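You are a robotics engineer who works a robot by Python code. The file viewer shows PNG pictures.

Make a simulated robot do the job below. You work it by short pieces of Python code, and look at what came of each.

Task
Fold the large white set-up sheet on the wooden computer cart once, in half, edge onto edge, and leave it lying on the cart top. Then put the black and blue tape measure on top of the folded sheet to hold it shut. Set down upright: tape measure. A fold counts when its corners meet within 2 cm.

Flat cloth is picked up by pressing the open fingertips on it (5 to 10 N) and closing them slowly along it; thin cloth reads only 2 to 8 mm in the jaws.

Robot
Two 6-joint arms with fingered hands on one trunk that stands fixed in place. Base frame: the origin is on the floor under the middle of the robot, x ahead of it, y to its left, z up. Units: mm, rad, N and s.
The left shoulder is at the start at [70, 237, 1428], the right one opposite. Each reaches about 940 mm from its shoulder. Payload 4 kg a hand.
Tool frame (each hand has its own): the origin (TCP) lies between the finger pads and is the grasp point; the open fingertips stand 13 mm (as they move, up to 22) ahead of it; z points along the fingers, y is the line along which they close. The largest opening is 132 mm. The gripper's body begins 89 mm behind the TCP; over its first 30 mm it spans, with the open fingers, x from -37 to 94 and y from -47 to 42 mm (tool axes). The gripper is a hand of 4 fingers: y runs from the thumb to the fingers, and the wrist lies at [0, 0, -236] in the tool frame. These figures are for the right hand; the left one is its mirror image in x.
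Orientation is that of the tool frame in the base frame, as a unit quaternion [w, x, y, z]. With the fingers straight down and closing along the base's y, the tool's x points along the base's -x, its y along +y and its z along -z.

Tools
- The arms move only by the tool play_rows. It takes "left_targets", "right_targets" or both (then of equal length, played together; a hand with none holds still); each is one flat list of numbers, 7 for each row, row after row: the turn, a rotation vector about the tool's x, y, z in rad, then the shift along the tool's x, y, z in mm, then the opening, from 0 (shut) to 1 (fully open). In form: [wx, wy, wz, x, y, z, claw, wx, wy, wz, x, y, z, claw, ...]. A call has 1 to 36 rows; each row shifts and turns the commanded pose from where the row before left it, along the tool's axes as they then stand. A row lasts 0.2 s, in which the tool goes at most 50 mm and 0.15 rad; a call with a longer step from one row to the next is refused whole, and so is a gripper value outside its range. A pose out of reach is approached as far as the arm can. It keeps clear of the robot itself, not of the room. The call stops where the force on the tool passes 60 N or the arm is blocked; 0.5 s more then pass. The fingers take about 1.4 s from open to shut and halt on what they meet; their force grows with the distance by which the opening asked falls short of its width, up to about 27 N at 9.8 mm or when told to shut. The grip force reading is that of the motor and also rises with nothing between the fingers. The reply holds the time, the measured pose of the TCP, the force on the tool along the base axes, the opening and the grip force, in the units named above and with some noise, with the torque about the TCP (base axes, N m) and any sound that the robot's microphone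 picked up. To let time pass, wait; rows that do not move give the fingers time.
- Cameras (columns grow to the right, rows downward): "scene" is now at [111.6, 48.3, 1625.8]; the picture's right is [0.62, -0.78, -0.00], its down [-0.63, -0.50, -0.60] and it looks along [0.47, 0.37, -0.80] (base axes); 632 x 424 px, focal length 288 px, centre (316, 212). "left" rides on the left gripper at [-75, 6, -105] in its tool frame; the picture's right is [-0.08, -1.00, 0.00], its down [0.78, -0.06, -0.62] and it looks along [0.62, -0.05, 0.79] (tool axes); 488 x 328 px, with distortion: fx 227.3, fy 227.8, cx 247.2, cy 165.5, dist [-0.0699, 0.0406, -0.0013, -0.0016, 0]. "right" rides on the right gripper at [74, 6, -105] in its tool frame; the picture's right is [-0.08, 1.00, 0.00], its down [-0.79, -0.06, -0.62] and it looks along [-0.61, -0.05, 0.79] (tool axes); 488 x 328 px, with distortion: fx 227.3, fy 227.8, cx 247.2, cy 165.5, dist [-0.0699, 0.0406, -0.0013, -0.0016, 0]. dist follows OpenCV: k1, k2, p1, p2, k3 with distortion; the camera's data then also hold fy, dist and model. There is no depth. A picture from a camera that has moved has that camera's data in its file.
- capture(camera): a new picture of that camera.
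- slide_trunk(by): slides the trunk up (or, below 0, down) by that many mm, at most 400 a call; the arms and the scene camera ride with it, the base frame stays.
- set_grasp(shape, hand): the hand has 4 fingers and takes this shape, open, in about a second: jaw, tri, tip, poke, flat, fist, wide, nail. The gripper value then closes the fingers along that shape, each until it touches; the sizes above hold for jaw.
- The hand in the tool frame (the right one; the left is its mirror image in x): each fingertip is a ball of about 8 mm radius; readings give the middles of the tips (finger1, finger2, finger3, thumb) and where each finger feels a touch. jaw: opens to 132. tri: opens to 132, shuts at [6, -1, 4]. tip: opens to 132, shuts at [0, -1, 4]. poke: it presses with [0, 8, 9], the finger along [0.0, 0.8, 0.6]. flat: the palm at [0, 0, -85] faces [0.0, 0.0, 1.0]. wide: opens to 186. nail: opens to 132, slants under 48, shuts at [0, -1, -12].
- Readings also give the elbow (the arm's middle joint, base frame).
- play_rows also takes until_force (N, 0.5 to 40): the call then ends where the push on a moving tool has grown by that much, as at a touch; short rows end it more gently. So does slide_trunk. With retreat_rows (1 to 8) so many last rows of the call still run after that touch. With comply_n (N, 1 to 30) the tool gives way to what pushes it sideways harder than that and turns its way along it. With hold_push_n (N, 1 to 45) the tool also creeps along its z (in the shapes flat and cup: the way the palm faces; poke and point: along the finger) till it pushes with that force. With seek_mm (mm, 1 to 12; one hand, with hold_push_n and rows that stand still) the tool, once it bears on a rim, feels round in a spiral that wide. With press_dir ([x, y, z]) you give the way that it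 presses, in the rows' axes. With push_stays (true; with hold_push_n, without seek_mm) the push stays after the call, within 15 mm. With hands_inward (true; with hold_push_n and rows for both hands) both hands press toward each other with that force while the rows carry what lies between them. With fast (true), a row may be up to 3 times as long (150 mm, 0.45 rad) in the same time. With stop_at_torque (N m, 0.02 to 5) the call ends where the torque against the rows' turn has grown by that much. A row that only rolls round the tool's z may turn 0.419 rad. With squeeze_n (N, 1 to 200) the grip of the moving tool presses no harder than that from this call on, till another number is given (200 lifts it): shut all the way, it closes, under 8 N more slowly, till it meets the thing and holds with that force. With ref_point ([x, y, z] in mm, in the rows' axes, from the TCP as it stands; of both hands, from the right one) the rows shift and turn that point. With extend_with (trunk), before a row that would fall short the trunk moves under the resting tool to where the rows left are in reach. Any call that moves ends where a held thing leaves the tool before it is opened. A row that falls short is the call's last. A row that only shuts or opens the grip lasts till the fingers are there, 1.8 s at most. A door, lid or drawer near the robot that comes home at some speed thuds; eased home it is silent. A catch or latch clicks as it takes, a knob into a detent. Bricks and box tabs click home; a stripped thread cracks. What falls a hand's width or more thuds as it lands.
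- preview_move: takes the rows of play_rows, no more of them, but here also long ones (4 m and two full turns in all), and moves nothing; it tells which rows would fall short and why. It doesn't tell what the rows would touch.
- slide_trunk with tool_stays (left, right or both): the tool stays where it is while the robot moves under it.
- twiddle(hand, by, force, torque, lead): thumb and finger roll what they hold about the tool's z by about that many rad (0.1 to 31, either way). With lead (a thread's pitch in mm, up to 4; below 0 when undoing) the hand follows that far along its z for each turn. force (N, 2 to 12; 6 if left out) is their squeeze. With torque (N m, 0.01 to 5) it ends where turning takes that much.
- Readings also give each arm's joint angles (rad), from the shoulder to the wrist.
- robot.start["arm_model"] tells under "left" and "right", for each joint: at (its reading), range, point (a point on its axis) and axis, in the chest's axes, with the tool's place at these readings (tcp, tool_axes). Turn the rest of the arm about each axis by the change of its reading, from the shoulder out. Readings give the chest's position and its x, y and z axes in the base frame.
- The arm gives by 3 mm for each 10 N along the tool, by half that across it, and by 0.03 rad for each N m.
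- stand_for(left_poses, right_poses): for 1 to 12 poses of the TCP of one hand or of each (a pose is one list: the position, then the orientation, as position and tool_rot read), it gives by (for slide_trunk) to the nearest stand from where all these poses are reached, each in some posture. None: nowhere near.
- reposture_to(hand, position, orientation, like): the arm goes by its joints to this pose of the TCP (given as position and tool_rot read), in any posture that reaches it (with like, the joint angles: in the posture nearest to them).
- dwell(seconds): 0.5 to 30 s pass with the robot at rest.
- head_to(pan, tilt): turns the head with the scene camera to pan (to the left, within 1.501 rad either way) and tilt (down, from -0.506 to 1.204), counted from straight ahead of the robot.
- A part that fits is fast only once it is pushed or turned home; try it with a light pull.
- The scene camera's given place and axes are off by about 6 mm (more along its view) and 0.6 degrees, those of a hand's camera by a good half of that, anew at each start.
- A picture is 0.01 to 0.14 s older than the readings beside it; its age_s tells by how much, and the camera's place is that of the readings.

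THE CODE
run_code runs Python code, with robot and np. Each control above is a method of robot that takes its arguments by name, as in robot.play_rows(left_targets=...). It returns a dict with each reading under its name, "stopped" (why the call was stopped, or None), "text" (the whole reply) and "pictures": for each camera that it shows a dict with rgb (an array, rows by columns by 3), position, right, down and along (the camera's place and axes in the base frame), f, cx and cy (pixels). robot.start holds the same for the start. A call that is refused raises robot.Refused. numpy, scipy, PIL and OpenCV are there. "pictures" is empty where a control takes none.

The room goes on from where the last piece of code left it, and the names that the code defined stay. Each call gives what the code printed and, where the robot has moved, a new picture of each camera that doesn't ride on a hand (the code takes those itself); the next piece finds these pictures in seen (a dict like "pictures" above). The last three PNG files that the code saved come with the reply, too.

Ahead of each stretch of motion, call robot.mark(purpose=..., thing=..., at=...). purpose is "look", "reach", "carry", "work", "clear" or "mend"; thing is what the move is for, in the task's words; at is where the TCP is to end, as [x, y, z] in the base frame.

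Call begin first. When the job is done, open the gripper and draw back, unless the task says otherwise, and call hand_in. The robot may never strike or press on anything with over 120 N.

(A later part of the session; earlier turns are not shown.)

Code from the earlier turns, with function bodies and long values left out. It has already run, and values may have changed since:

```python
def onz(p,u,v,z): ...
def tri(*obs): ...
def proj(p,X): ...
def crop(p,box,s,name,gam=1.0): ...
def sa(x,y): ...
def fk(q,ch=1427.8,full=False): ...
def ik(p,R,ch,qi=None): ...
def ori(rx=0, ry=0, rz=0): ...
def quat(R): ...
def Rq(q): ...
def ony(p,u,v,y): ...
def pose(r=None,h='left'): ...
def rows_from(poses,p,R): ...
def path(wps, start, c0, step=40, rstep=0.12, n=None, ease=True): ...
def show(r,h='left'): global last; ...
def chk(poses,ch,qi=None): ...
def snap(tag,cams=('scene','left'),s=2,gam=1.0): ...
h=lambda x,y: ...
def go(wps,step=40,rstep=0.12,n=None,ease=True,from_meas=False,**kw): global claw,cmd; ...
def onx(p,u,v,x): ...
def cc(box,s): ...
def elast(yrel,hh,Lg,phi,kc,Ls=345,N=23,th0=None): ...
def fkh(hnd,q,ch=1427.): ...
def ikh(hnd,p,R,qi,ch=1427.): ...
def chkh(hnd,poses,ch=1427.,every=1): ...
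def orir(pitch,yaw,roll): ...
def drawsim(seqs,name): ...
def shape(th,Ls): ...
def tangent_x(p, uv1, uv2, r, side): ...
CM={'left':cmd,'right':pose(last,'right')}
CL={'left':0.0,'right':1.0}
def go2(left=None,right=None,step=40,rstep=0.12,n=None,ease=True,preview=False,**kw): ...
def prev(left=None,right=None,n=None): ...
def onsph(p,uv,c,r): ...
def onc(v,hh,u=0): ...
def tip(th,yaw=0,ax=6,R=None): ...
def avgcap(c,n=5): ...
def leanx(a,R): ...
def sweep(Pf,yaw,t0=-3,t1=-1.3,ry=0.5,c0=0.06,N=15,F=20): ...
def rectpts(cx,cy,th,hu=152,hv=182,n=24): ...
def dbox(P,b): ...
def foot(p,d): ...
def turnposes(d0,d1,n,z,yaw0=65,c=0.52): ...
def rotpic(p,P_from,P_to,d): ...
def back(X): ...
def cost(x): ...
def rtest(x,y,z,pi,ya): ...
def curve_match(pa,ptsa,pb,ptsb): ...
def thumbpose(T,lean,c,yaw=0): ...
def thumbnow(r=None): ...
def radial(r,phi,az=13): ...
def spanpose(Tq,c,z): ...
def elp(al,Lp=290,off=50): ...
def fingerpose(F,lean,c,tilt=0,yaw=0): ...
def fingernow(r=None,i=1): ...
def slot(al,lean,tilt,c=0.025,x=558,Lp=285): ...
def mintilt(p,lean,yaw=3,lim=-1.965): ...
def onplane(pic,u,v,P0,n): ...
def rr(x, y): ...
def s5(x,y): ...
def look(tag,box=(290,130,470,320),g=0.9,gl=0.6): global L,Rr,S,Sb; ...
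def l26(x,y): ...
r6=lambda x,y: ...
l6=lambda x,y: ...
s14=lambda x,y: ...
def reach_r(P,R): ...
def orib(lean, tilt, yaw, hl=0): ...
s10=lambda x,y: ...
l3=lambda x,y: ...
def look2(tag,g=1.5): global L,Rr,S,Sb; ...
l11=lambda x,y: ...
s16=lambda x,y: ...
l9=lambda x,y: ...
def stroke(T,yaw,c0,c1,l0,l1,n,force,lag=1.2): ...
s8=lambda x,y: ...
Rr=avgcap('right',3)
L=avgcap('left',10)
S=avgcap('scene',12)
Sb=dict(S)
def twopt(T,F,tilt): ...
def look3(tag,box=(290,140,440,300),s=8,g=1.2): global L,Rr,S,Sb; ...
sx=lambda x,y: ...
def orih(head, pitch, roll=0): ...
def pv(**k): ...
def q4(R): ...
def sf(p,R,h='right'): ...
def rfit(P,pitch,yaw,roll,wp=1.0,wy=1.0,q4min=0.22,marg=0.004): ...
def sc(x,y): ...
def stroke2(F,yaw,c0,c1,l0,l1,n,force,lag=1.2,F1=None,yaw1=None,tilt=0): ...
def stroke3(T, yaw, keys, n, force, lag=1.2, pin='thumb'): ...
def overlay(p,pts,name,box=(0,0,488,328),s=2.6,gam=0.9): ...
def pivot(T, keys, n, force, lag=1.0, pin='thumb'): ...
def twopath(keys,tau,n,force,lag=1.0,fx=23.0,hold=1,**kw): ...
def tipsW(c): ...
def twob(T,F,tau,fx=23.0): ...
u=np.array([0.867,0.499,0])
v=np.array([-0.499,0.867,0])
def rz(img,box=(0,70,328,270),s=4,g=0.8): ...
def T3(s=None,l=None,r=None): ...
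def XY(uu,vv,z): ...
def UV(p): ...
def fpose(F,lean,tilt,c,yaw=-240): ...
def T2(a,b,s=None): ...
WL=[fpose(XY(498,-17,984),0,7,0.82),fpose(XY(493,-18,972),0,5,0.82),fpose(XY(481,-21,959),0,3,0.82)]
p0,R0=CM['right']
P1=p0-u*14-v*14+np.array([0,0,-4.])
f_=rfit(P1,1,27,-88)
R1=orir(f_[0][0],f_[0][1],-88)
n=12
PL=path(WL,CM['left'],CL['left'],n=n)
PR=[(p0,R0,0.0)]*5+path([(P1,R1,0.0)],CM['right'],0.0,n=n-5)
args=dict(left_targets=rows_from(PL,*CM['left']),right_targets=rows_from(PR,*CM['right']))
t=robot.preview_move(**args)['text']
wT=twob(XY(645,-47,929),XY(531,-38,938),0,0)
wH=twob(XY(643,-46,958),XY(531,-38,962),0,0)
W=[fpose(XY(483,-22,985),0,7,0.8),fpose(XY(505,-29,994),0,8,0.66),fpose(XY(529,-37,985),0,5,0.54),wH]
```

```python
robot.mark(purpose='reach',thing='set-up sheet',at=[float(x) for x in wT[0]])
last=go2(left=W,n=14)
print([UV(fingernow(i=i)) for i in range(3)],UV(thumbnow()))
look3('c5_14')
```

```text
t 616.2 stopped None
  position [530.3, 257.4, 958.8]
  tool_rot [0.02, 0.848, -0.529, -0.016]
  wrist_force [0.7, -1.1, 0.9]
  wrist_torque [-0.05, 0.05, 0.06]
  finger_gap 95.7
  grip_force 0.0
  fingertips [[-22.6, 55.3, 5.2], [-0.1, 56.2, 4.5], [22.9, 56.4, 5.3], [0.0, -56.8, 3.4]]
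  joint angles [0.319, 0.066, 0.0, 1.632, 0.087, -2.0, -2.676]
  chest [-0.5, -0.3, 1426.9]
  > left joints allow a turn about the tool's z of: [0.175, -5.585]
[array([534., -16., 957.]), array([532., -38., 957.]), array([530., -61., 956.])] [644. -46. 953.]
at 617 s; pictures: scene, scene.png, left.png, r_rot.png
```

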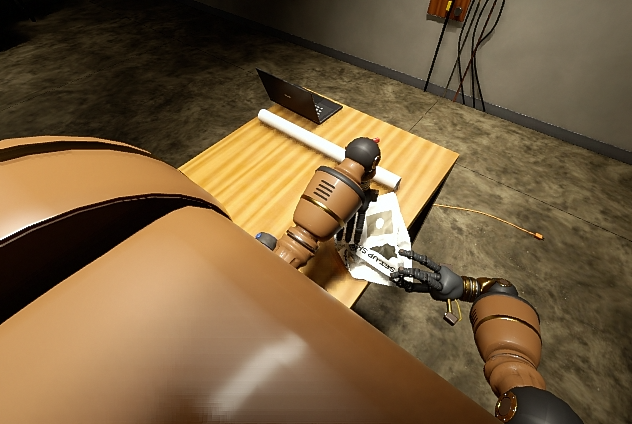

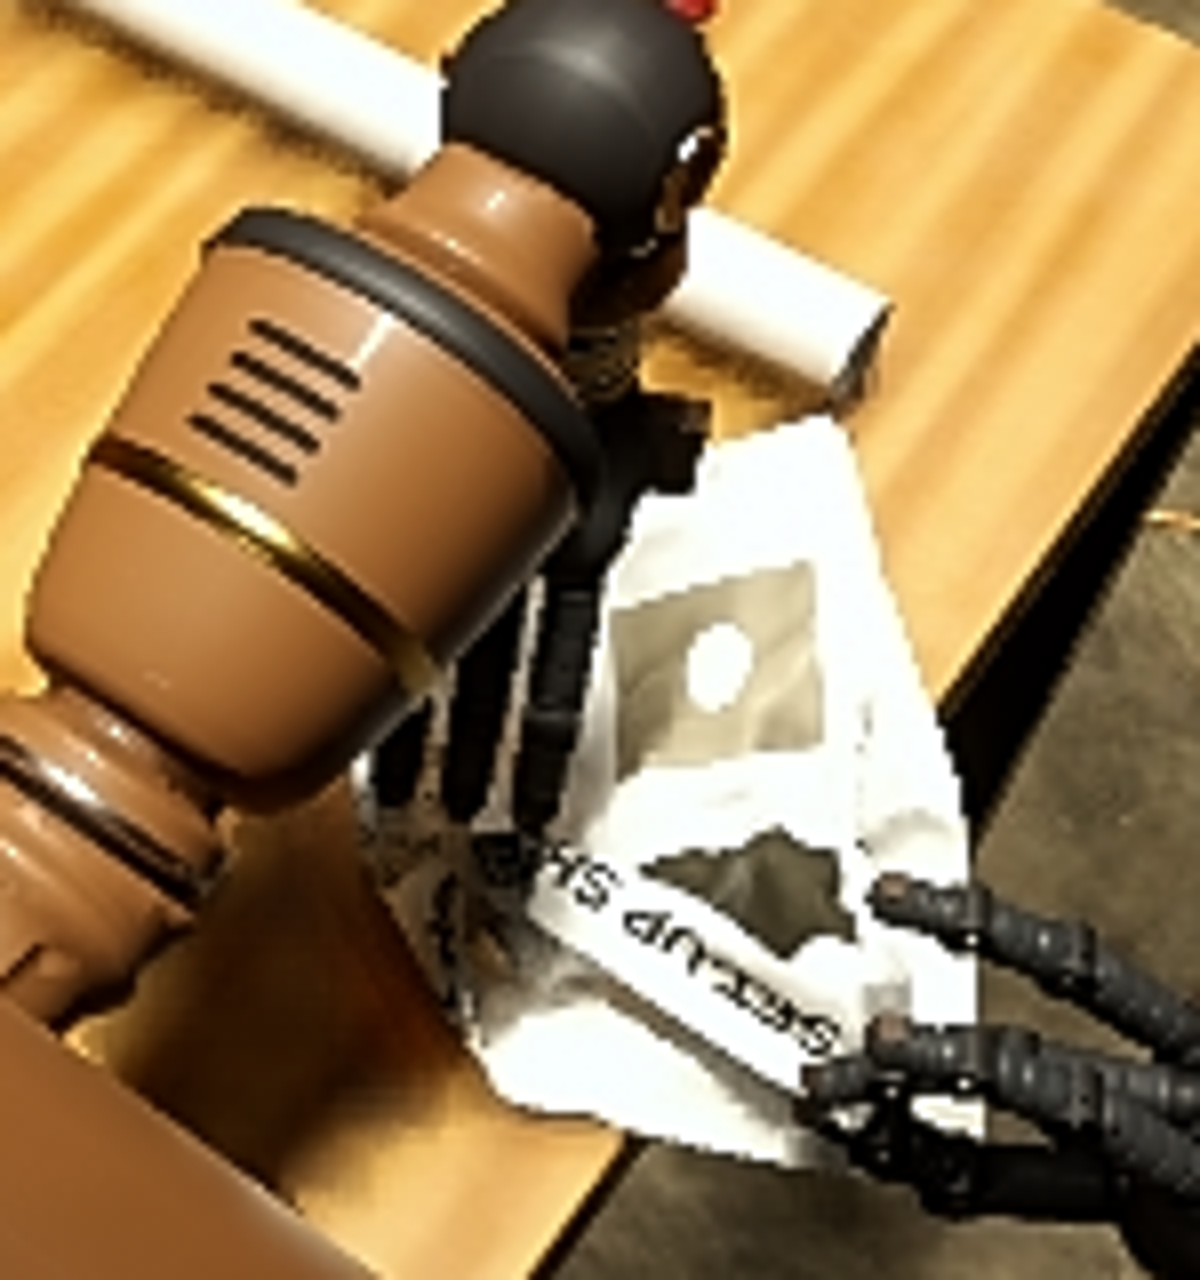

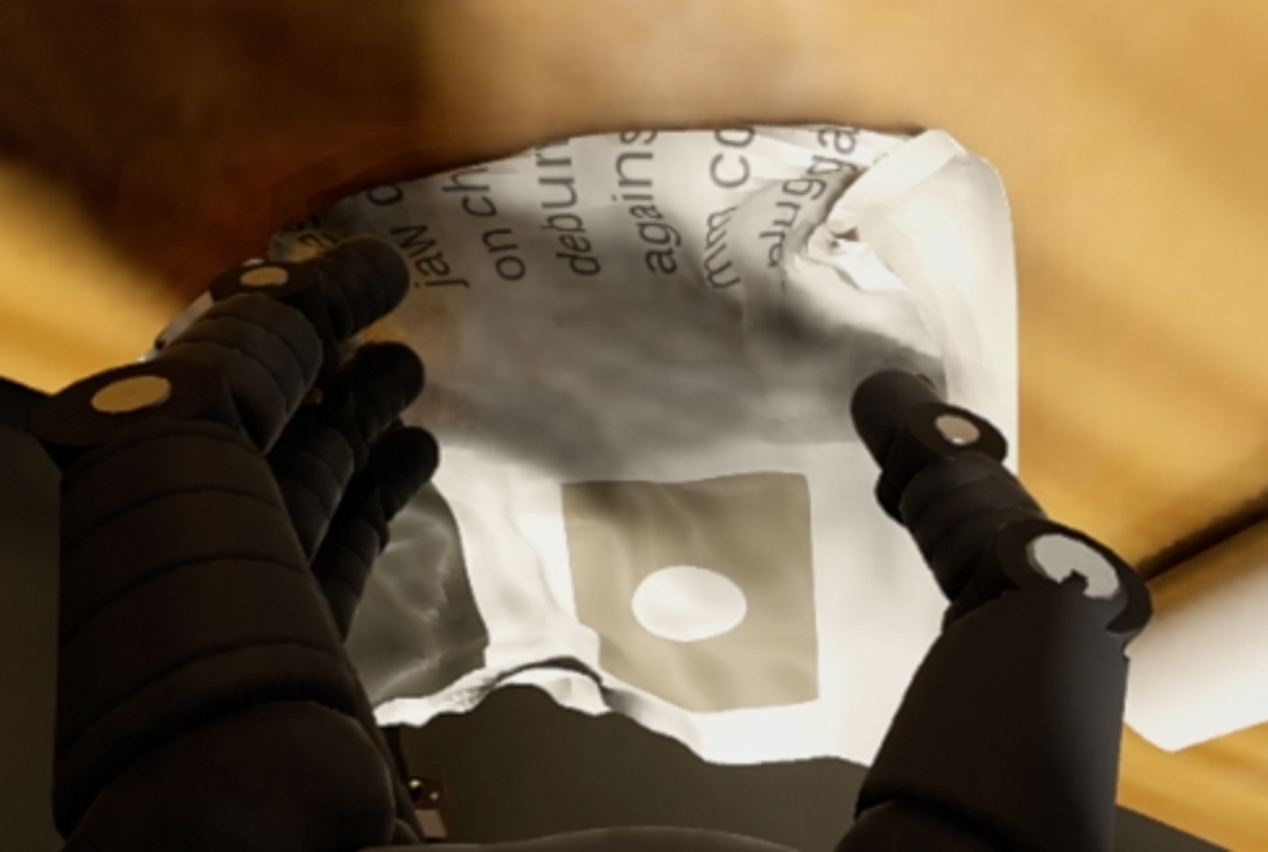

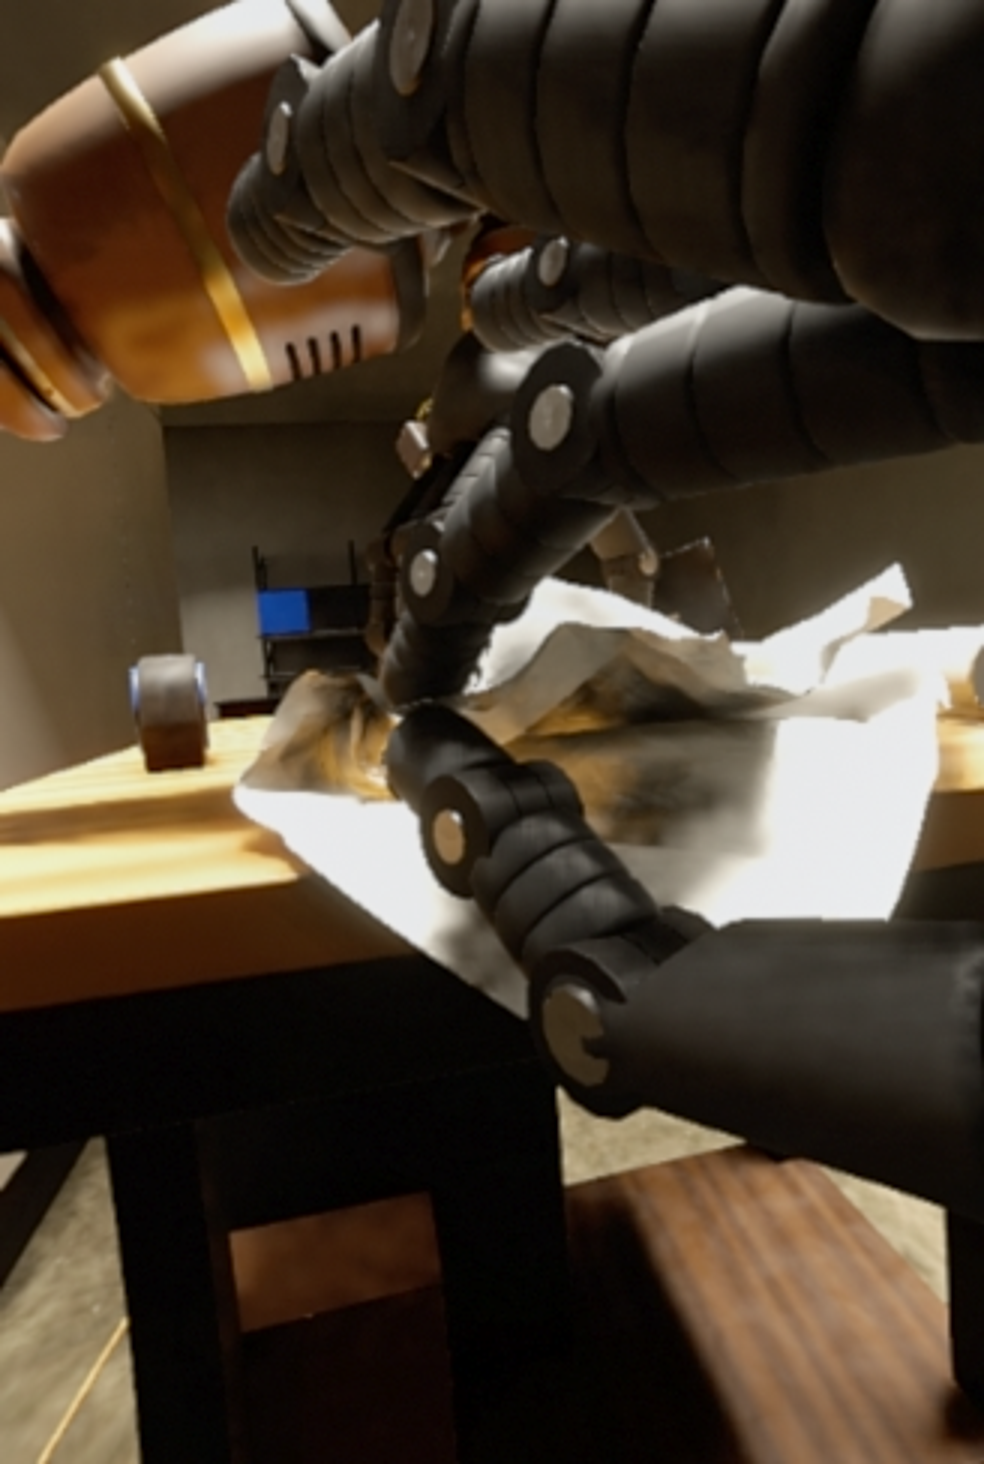

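```python
for nm,p in dict(fb=(300,222),jb=(385,180),ob=(470,165),db=(555,142),ab=(640,130),pb=(735,125),far=(935,130),far2=(1000,175),j=(440,287),o=(510,275),d=(582,272),a=(660,270),m=(722,285),knot=(845,240),rect1=(563,484),rect2=(805,474),faredge=(1018,400)).items():
    print(nm,[UV(onz(L,*l26(*p),z))[:2] for z in (920,935,950)])
print('Afar',UV(T3((826,414),None,(897,565))[0]),T3((826,414),None,(897,565)))
print('rect1',UV(T3((616,780),(563,484))[0]),T3((616,780),(563,484)),'rect2',UV(T3((612,608),(805,474))[0]))
print('base',UV(T3((497,1100),None,(236,797))[0]),T3((497,1100),None,(236,797)))
crop(S,(325,225,415,295),14,'a.png',0.55)
rz(Rr,(70,180,180,290),10,0.6).save('c.png')
```

```text
fb [array([498., -17.]), array([508., -12.]), array([518.,  -7.])]
jb [array([523.,  -7.]), array([530.,  -3.]), array([537.,   1.])]
ob [array([544.,  -3.]), array([549.,   0.]), array([554.,   4.])]
db [array([565.,   2.]), array([568.,   5.]), array([570.,   8.])]
ab [array([584.,   5.]), array([585.,   7.]), array([586.,  10.])]
pb [array([605.,   6.]), array([604.,   9.]), array([602.,  11.])]
far [array([649.,   6.]), array([643.,   9.]), array([637.,  12.])]
far2 [array([667.,  -2.]), array([659.,   1.]), array([651.,   5.])]
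j [array([531., -34.]), array([537., -27.]), array([544., -21.])]
o [array([550., -30.]), array([555., -24.]), array([559., -18.])]
d [array([569., -29.]), array([572., -23.]), array([574., -17.])]
a [array([589., -28.]), array([590., -22.]), array([590., -16.])]
m [array([605., -31.]), array([604., -25.]), array([603., -18.])]
knot [array([634., -19.]), array([630., -14.]), array([626.,  -8.])]
rect1 [array([ 559., -103.]), array([562., -89.]), array([566., -75.])]
rect2 [array([637., -95.]), array([633., -82.]), array([628., -69.])]
faredge [array([694., -63.]), array([684., -54.]), array([673., -44.])]
Afar [ 690. -156.  994.] (array([676., 210., 994.]), array([4.1, 4.1]))
rect1 [561. -91. 932.] (array([531., 202., 932.]), array([0.8, 0.8])) rect2 [635. -85. 932.]
base [434. -58. 931.] (array([405., 167., 931.]), array([0.3, 0.3]))
at 617 s; pictures: a.png, c.png
```

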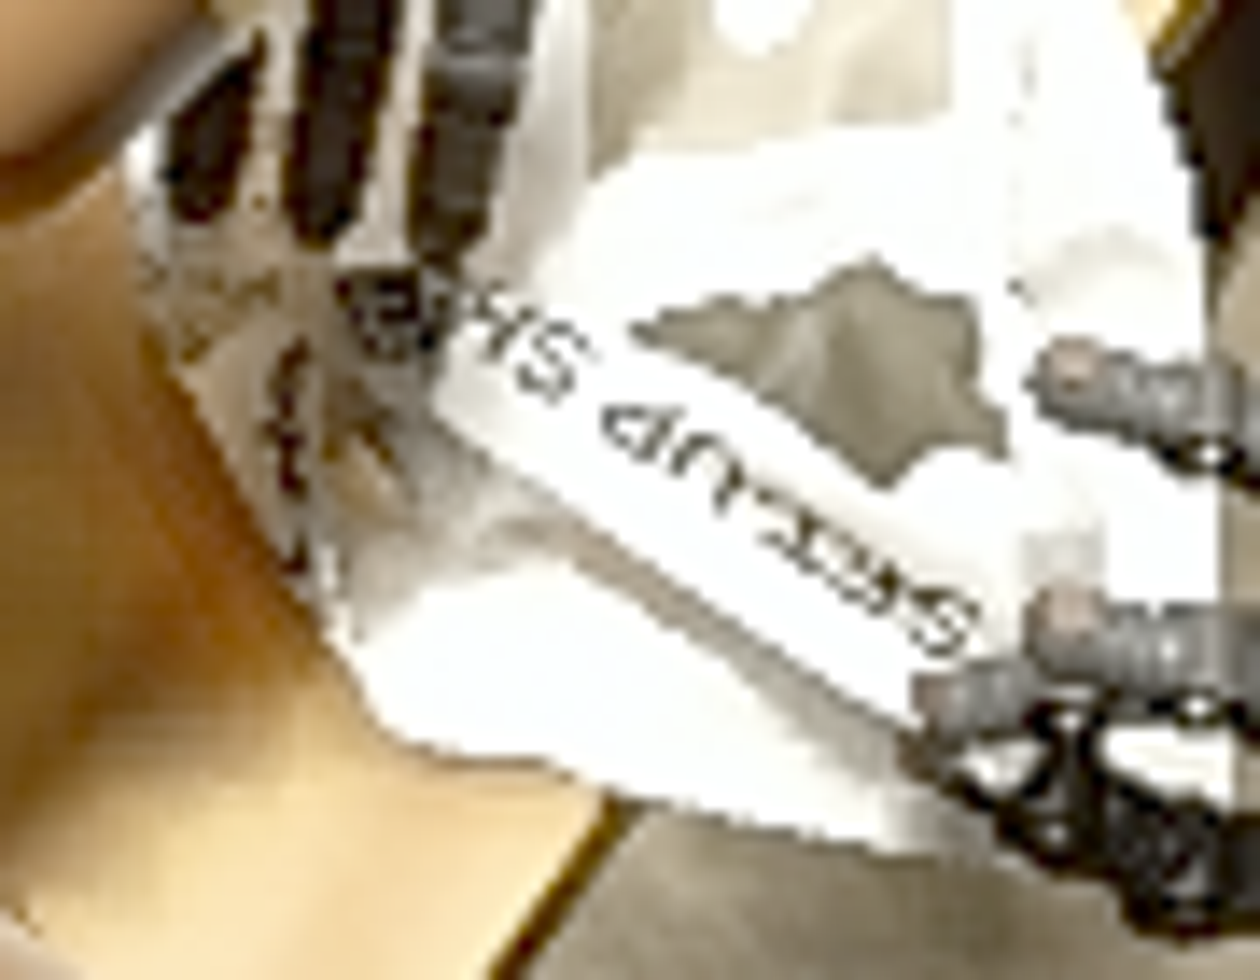

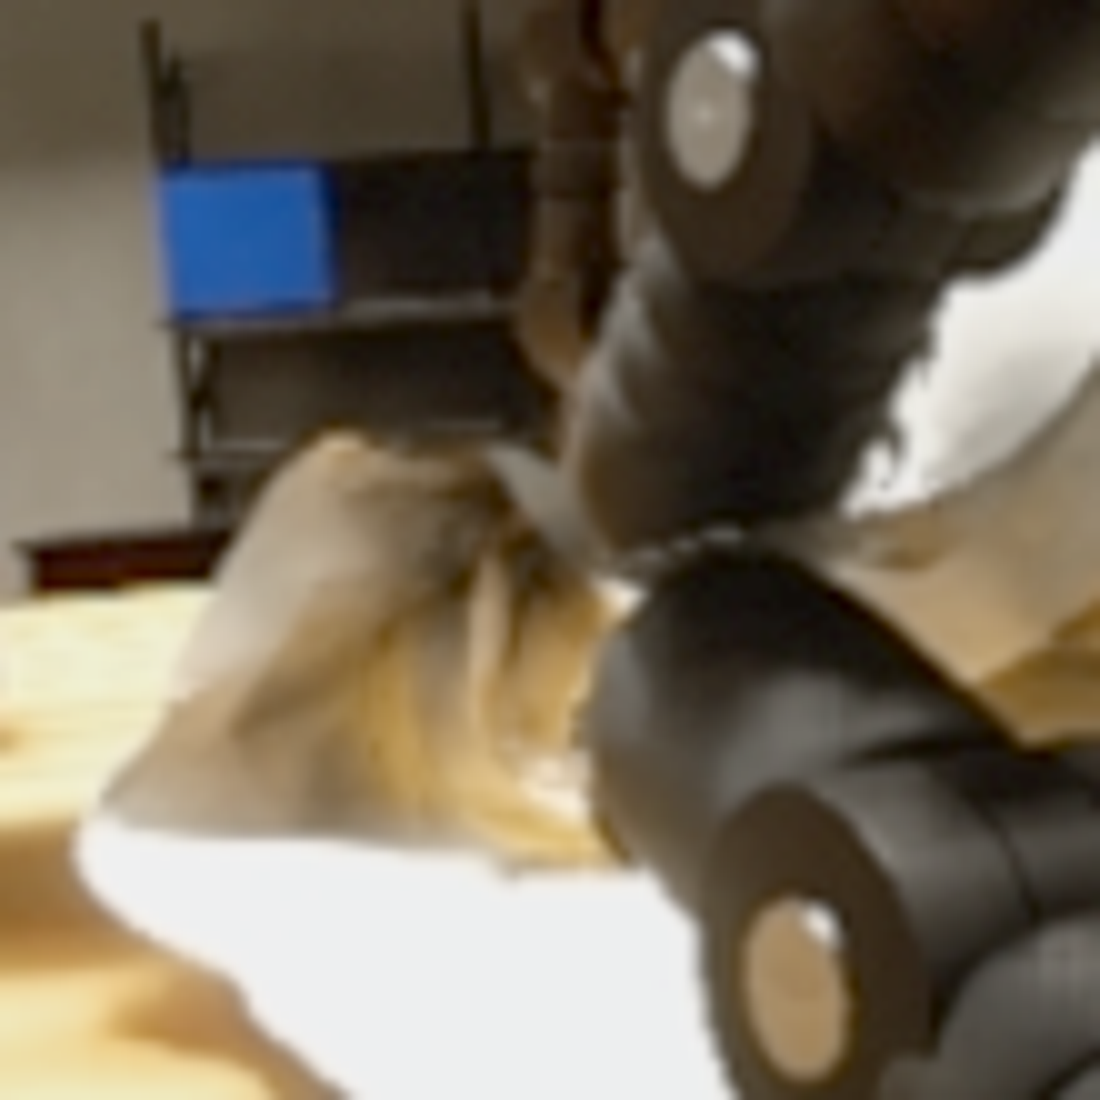

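```python
def sa(x,y,x0=325,y0=225,s=14): return (x0+x/s-0.5-1.0,y0+y/s-0.5+1.5)
def rc(x,y,x0=70,y0=180,s=10): return rr((x0+x/s)*3,(y0+y/s)*3)
Sp=[(900,735),(435,410),(440,350),(335,290),(310,340),(315,450),(325,570),(350,640),(400,740),(550,770),(620,800),(900,855)]
Rp_=[(80,850),(160,720),(240,560),(320,435),(480,450),(540,510),(590,560),(240,990)]
for r_ in Rp_:
    res=[]
    for i in range(len(Sp)-1):
        for t in np.linspace(0,1,25):
            q=np.array(Sp[i])*(1-t)+np.array(Sp[i+1])*t
            X,e=tri((Sb,*sa(*q)),(Rr,*rc(*r_)));res.append((e[0],i+t,X))
    E=np.array([r[0] for r in res]);idx=[i for i in range(1,len(E)-1) if E[i]<=E[i-1] and E[i]<E[i+1] and E[i]<2.5]
    print(r_,[(round(res[i][1],2),UV(res[i][2])) for i in idx])
for i in range(3): print(proj(Sb,fingernow(i=i)), (proj(Sb,fingernow(i=i))[0]-np.array([325-1.5,225+1.0]))*14)
crop(L,(30,60,190,200),8,'b.png',0.5)
```

```text
(80, 850) [(np.float64(8.0), array([433., -61., 932.])), (np.float64(10.0), array([ 422., -100.,  939.]))]
(160, 720) [(np.float64(7.08), array([446., -51., 942.])), (np.float64(10.46), array([ 418., -122.,  950.]))]
(240, 560) [(np.float64(5.79), array([459., -43., 956.])), (np.float64(6.0), array([456., -45., 955.]))]
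(320, 435) [(np.float64(5.0), array([471., -40., 968.]))]
(480, 450) [(np.float64(4.21), array([491., -38., 965.]))]
(540, 510) [(np.float64(1.0), array([486., -61., 959.])), (np.float64(4.08), array([498., -37., 958.]))]
(590, 560) [(np.float64(0.12), array([ 442., -137.,  957.])), (np.float64(1.0), array([490., -61., 953.])), (np.float64(3.96), array([504., -38., 951.])), (np.float64(4.0), array([504., -37., 951.]))]
(240, 990) [(np.float64(7.62), array([448., -58., 916.])), (np.float64(8.88), array([436., -87., 923.])), (np.float64(10.0), array([ 430., -102.,  926.]))]
[[338.87 238.51]] [215.16 175.14]
[[347.03 240.16]] [329.37 198.31]
[[355.41 241.97]] [446.81 223.6 ]
at 617 s; pictures: b.png
```

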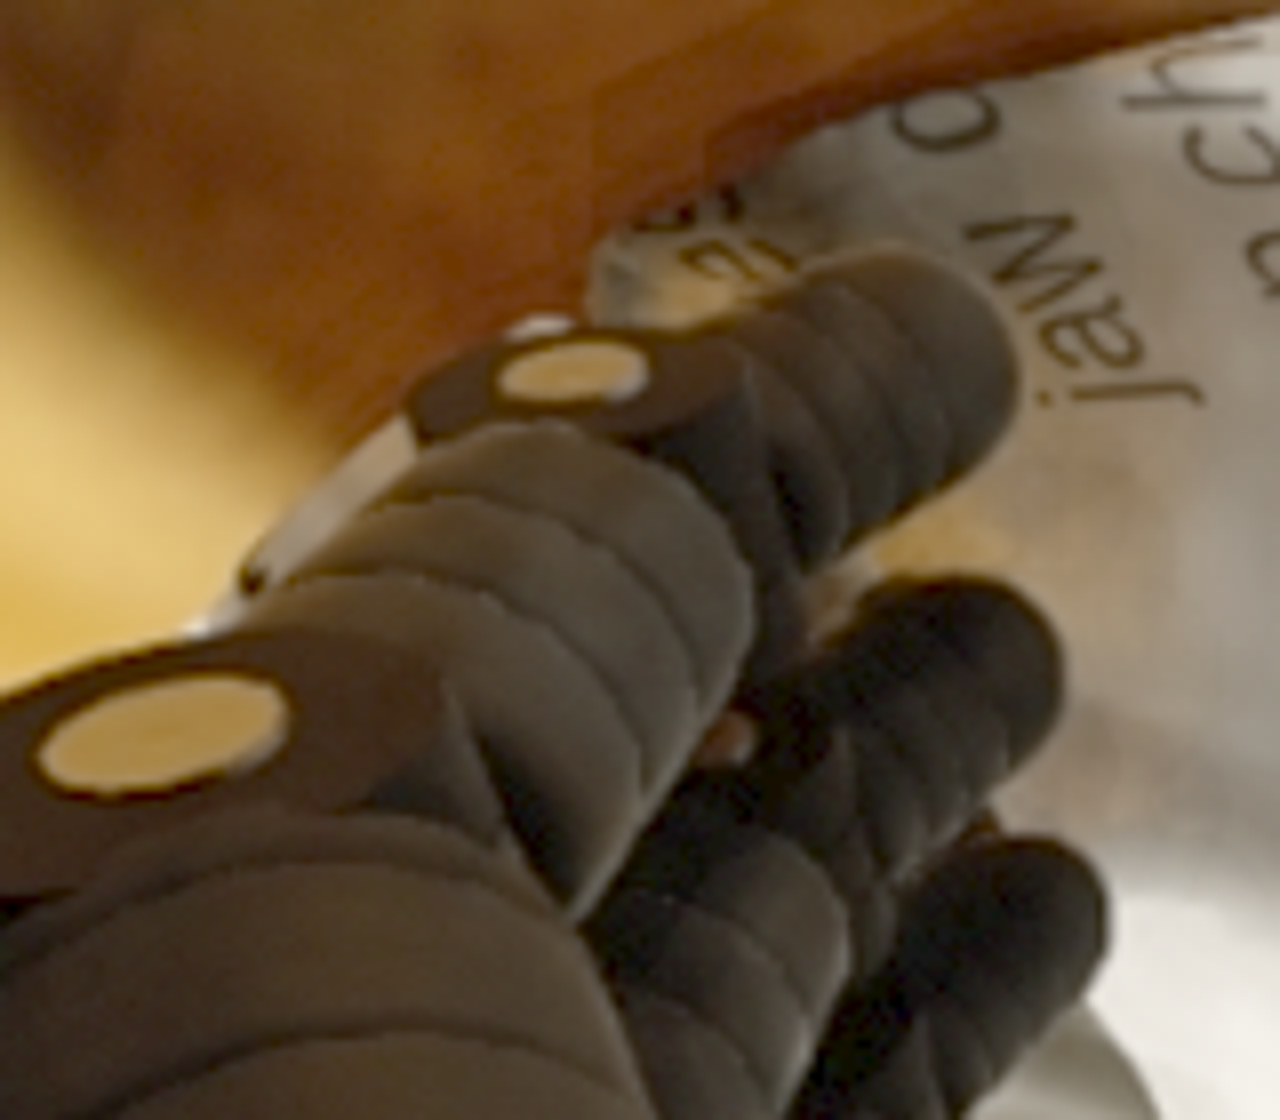

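```python
wT=twob(XY(638,-31,926),XY(538,-82,936),0,0);print(wT[0].round(1),wT[2])
wM=twob(XY(640,-33,947),XY(539,-78,953),0,0)
print(pv(left=[wM,wT]))
last=go2(left=[wM],n=6)
last=go2(left=[wT],n=5,until_force=8)
print([UV(fingernow(i=i)) for i in range(3)],UV(thumbnow()))
look3('c5_15')
```

```text
[537.6 245.3 935.3] 0.5131469284806697
OK
t 618.5 stopped None
  position [537.4, 246.2, 949.7]
  tool_rot [0.03, 0.951, -0.309, -0.011]
  wrist_force [-0.3, -1.2, 0.4]
  wrist_torque [0.01, -0.02, -0.01]
  finger_gap 94.4
  grip_force 0.1
  fingertips [[-22.6, 55.3, 5.2], [0.5, 54.6, 5.3], [22.9, 55.8, 4.9], [0.0, -56.8, 3.4]]
  joint angles [0.326, 0.058, 0.0, 1.592, 0.112, -1.957, -2.178]
  chest [-0.5, -0.5, 1426.9]
  > left joints allow a turn about the tool's z of: [0.698, -5.061]
t 620.3 stopped None
  position [537.9, 245.4, 933.5]
  tool_rot [0.04, 0.958, -0.285, -0.015]
  wrist_force [-0.1, 0.8, 6.1]
  wrist_torque [0.35, -0.21, -0.06]
  finger_gap 94.9
  grip_force 0.2
  fingertips [[-22.6, 55.3, 5.2], [-0.3, 56.5, 4.9], [22.9, 55.8, 4.9], [-0.4, -58.1, 3.2]]
  joint angles [0.326, 0.063, 0.0, 1.543, 0.136, -1.918, -2.126]
  chest [-2.2, -1.0, 1426.5]
  > left joints allow a turn about the tool's z of: [0.873, -5.061]
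[array([529., -61., 933.]), array([538., -82., 933.]), array([ 549., -102.,  933.])] [640. -30. 925.]
at 620 s; pictures: scene, scene.png, left.png, r_rot.png
```

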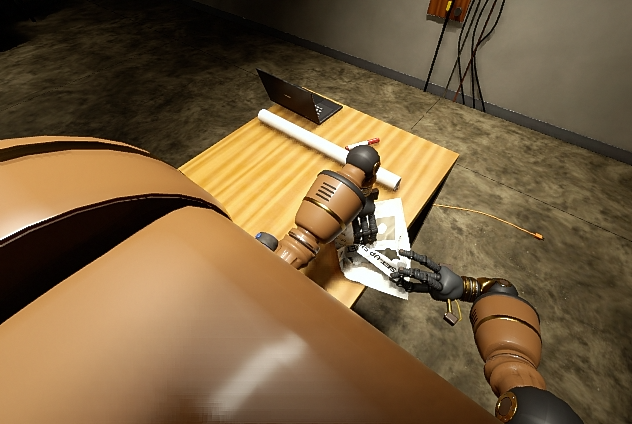

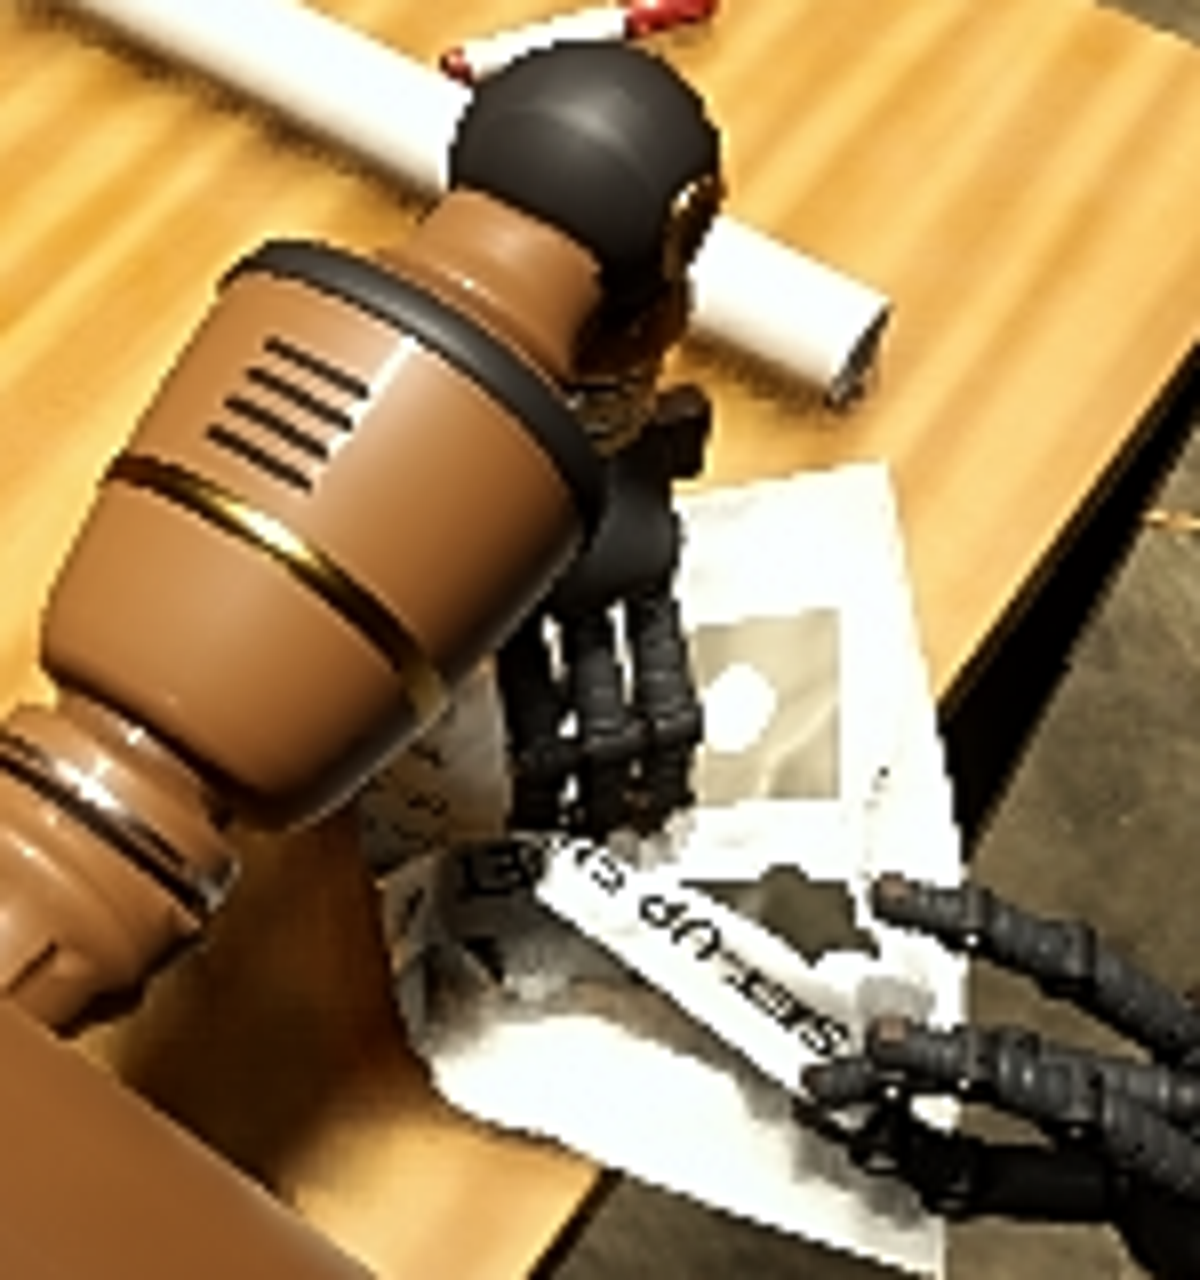

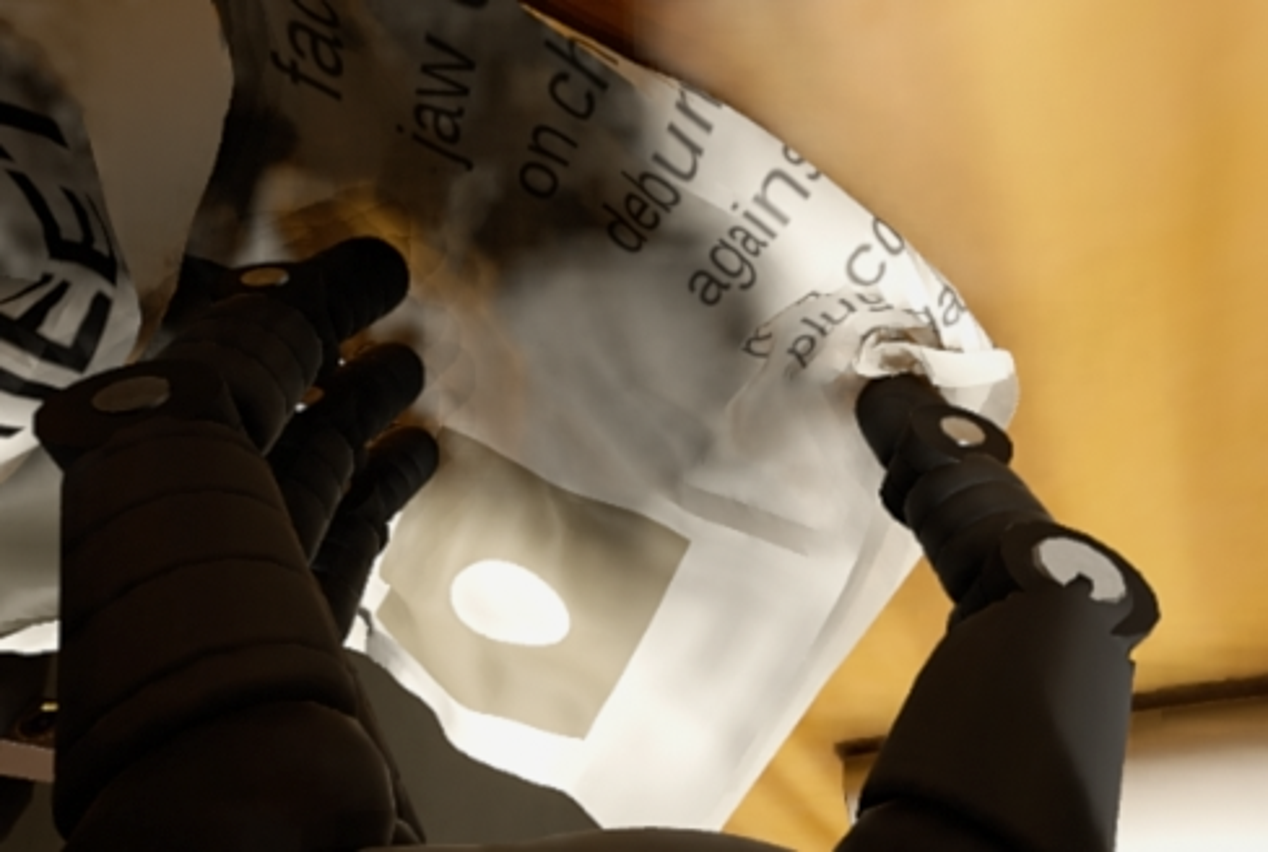

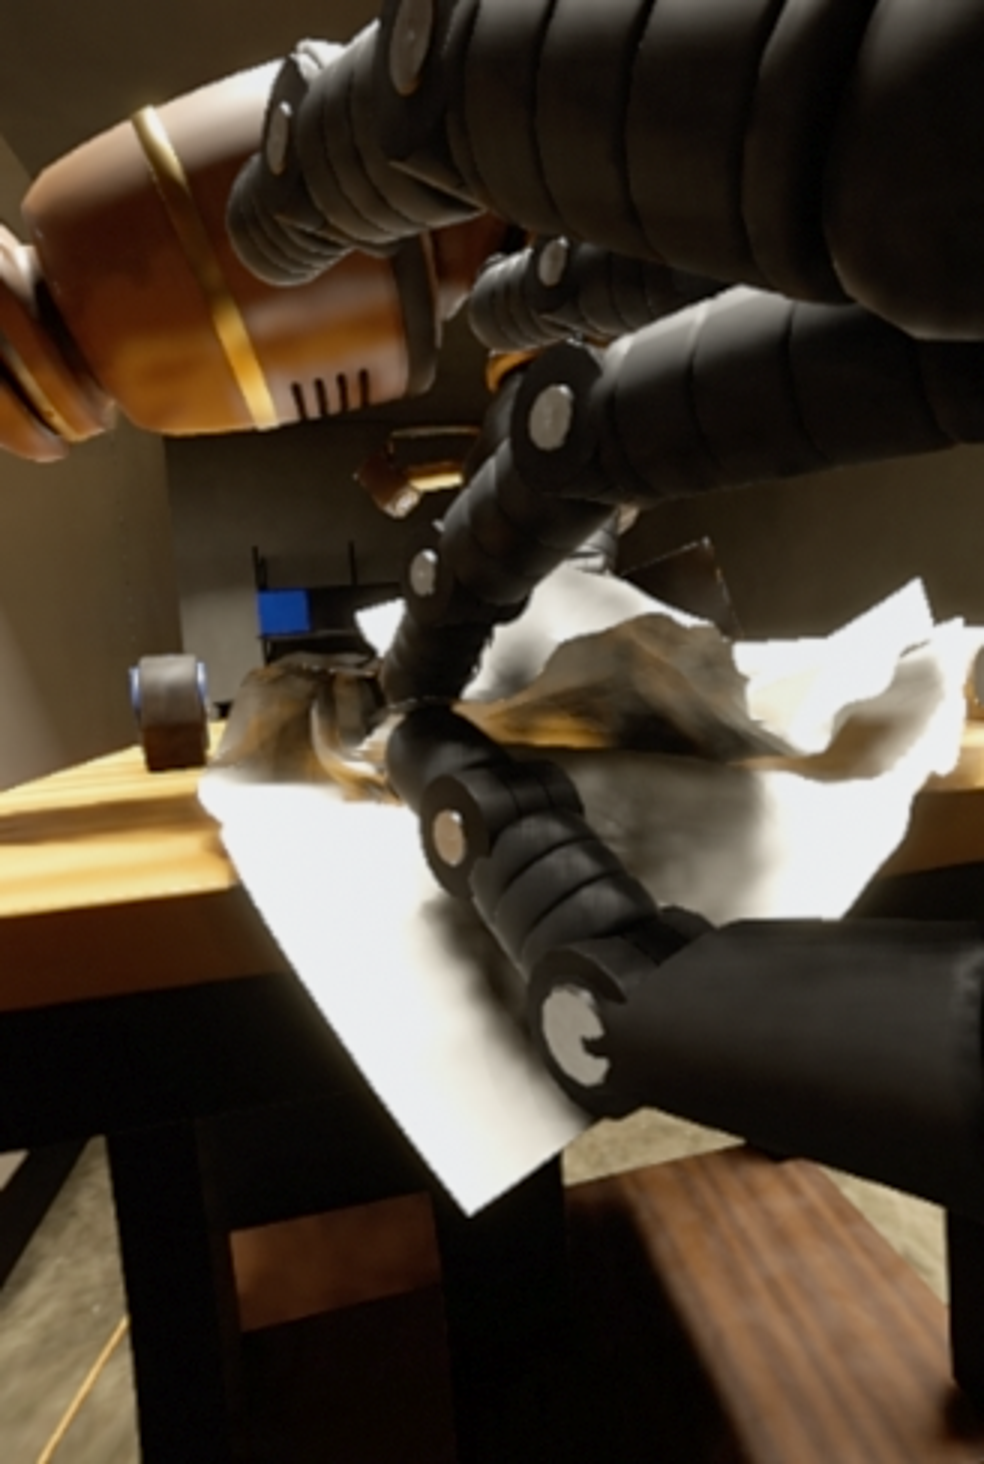

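```python
robot.mark(purpose='work',thing='set-up sheet',at=[float(x) for x in twob(XY(640,-30,925),XY(452,-42,925.5),0,0)[0]])
r0=robot.play_rows(left_targets=[0,0,0,0,0,0,CL['left']]*3,hold_push_n=13);show(r0,'left');CM['left']=pose(r0,'left');last=r0
print([UV(fingernow(i=i)) for i in range(3)],UV(thumbnow()))
P1=XY(427,-175,952);f_=rfit(P1,1,27,-88);R1=orir(f_[0][0],f_[0][1],-88)
last=go2(right=[(P1,R1,0.0)],n=6)
show(last,'left')
look3('c5_16')
```

```text
t 621.1 stopped None
  position [538.3, 245.6, 933.0]
  tool_rot [0.035, 0.959, -0.283, -0.012]
  wrist_force [-1.8, 0.9, 11.8]
  wrist_torque [0.58, -0.38, 0.01]
  finger_gap 95.1
  grip_force 0.1
  fingertips [[-22.6, 55.3, 5.2], [-0.3, 56.5, 4.9], [23.0, 56.3, 4.7], [-0.4, -58.1, 3.2]]
  joint angles [0.325, 0.059, 0.0, 1.543, 0.124, -1.909, -2.126]
  chest [-1.5, -1.3, 1426.7]
  > left_touch: [-, -, -, [1.4, -64.4, 13.7]]
  > left joints allow a turn about the tool's z of: [0.873, -5.061]
[array([529., -62., 932.]), array([538., -82., 932.]), array([ 549., -103.,  932.])] [640. -30. 926.]
t 623.6 stopped None
  position [458.9, 62.5, 952.5]
  tool_rot [-0.175, -0.157, 0.697, 0.678]
  wrist_force [-0.7, 0.0, 0.3]
  wrist_torque [0.01, 0.0, 0.01]
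  finger_gap 0.0
  grip_force 14.3
  fingertips [[23.0, 77.7, 4.3], [-0.1, 5.5, 7.1], [-22.9, 77.5, 3.7], [-0.1, -9.7, 3.9]]
  joint angles [0.532, -0.133, 0.0, 0.567, 1.265, -1.869, -2.032]
  chest [-1.2, -0.9, 1426.6]
  > left_touch: [-, -, -, [0.6, -64.3, 12.4]]
  > right joints allow a turn about the tool's z of: [5.061, -0.873]
t 623.6 stopped None
  position [538.4, 245.7, 932.1]
  tool_rot [0.035, 0.959, -0.282, -0.011]
  wrist_force [0.6, 2.1, 12.8]
  wrist_torque [0.57, -0.38, 0.05]
  finger_gap 94.9
  grip_force 0.0
  fingertips [[-22.6, 55.3, 5.2], [-0.3, 56.5, 4.9], [22.9, 54.9, 5.1], [0.3, -57.4, 4.2]]
  joint angles [0.325, 0.059, 0.0, 1.545, 0.122, -1.909, -2.124]
  chest [-1.2, -0.9, 1426.6]
  > left_touch: [-, -, -, [0.6, -64.3, 12.4]]
  > right joints allow a turn about the tool's z of: [5.061, -0.873]
at 624 s; pictures: scene, scene.png, left.png, r_rot.png
```

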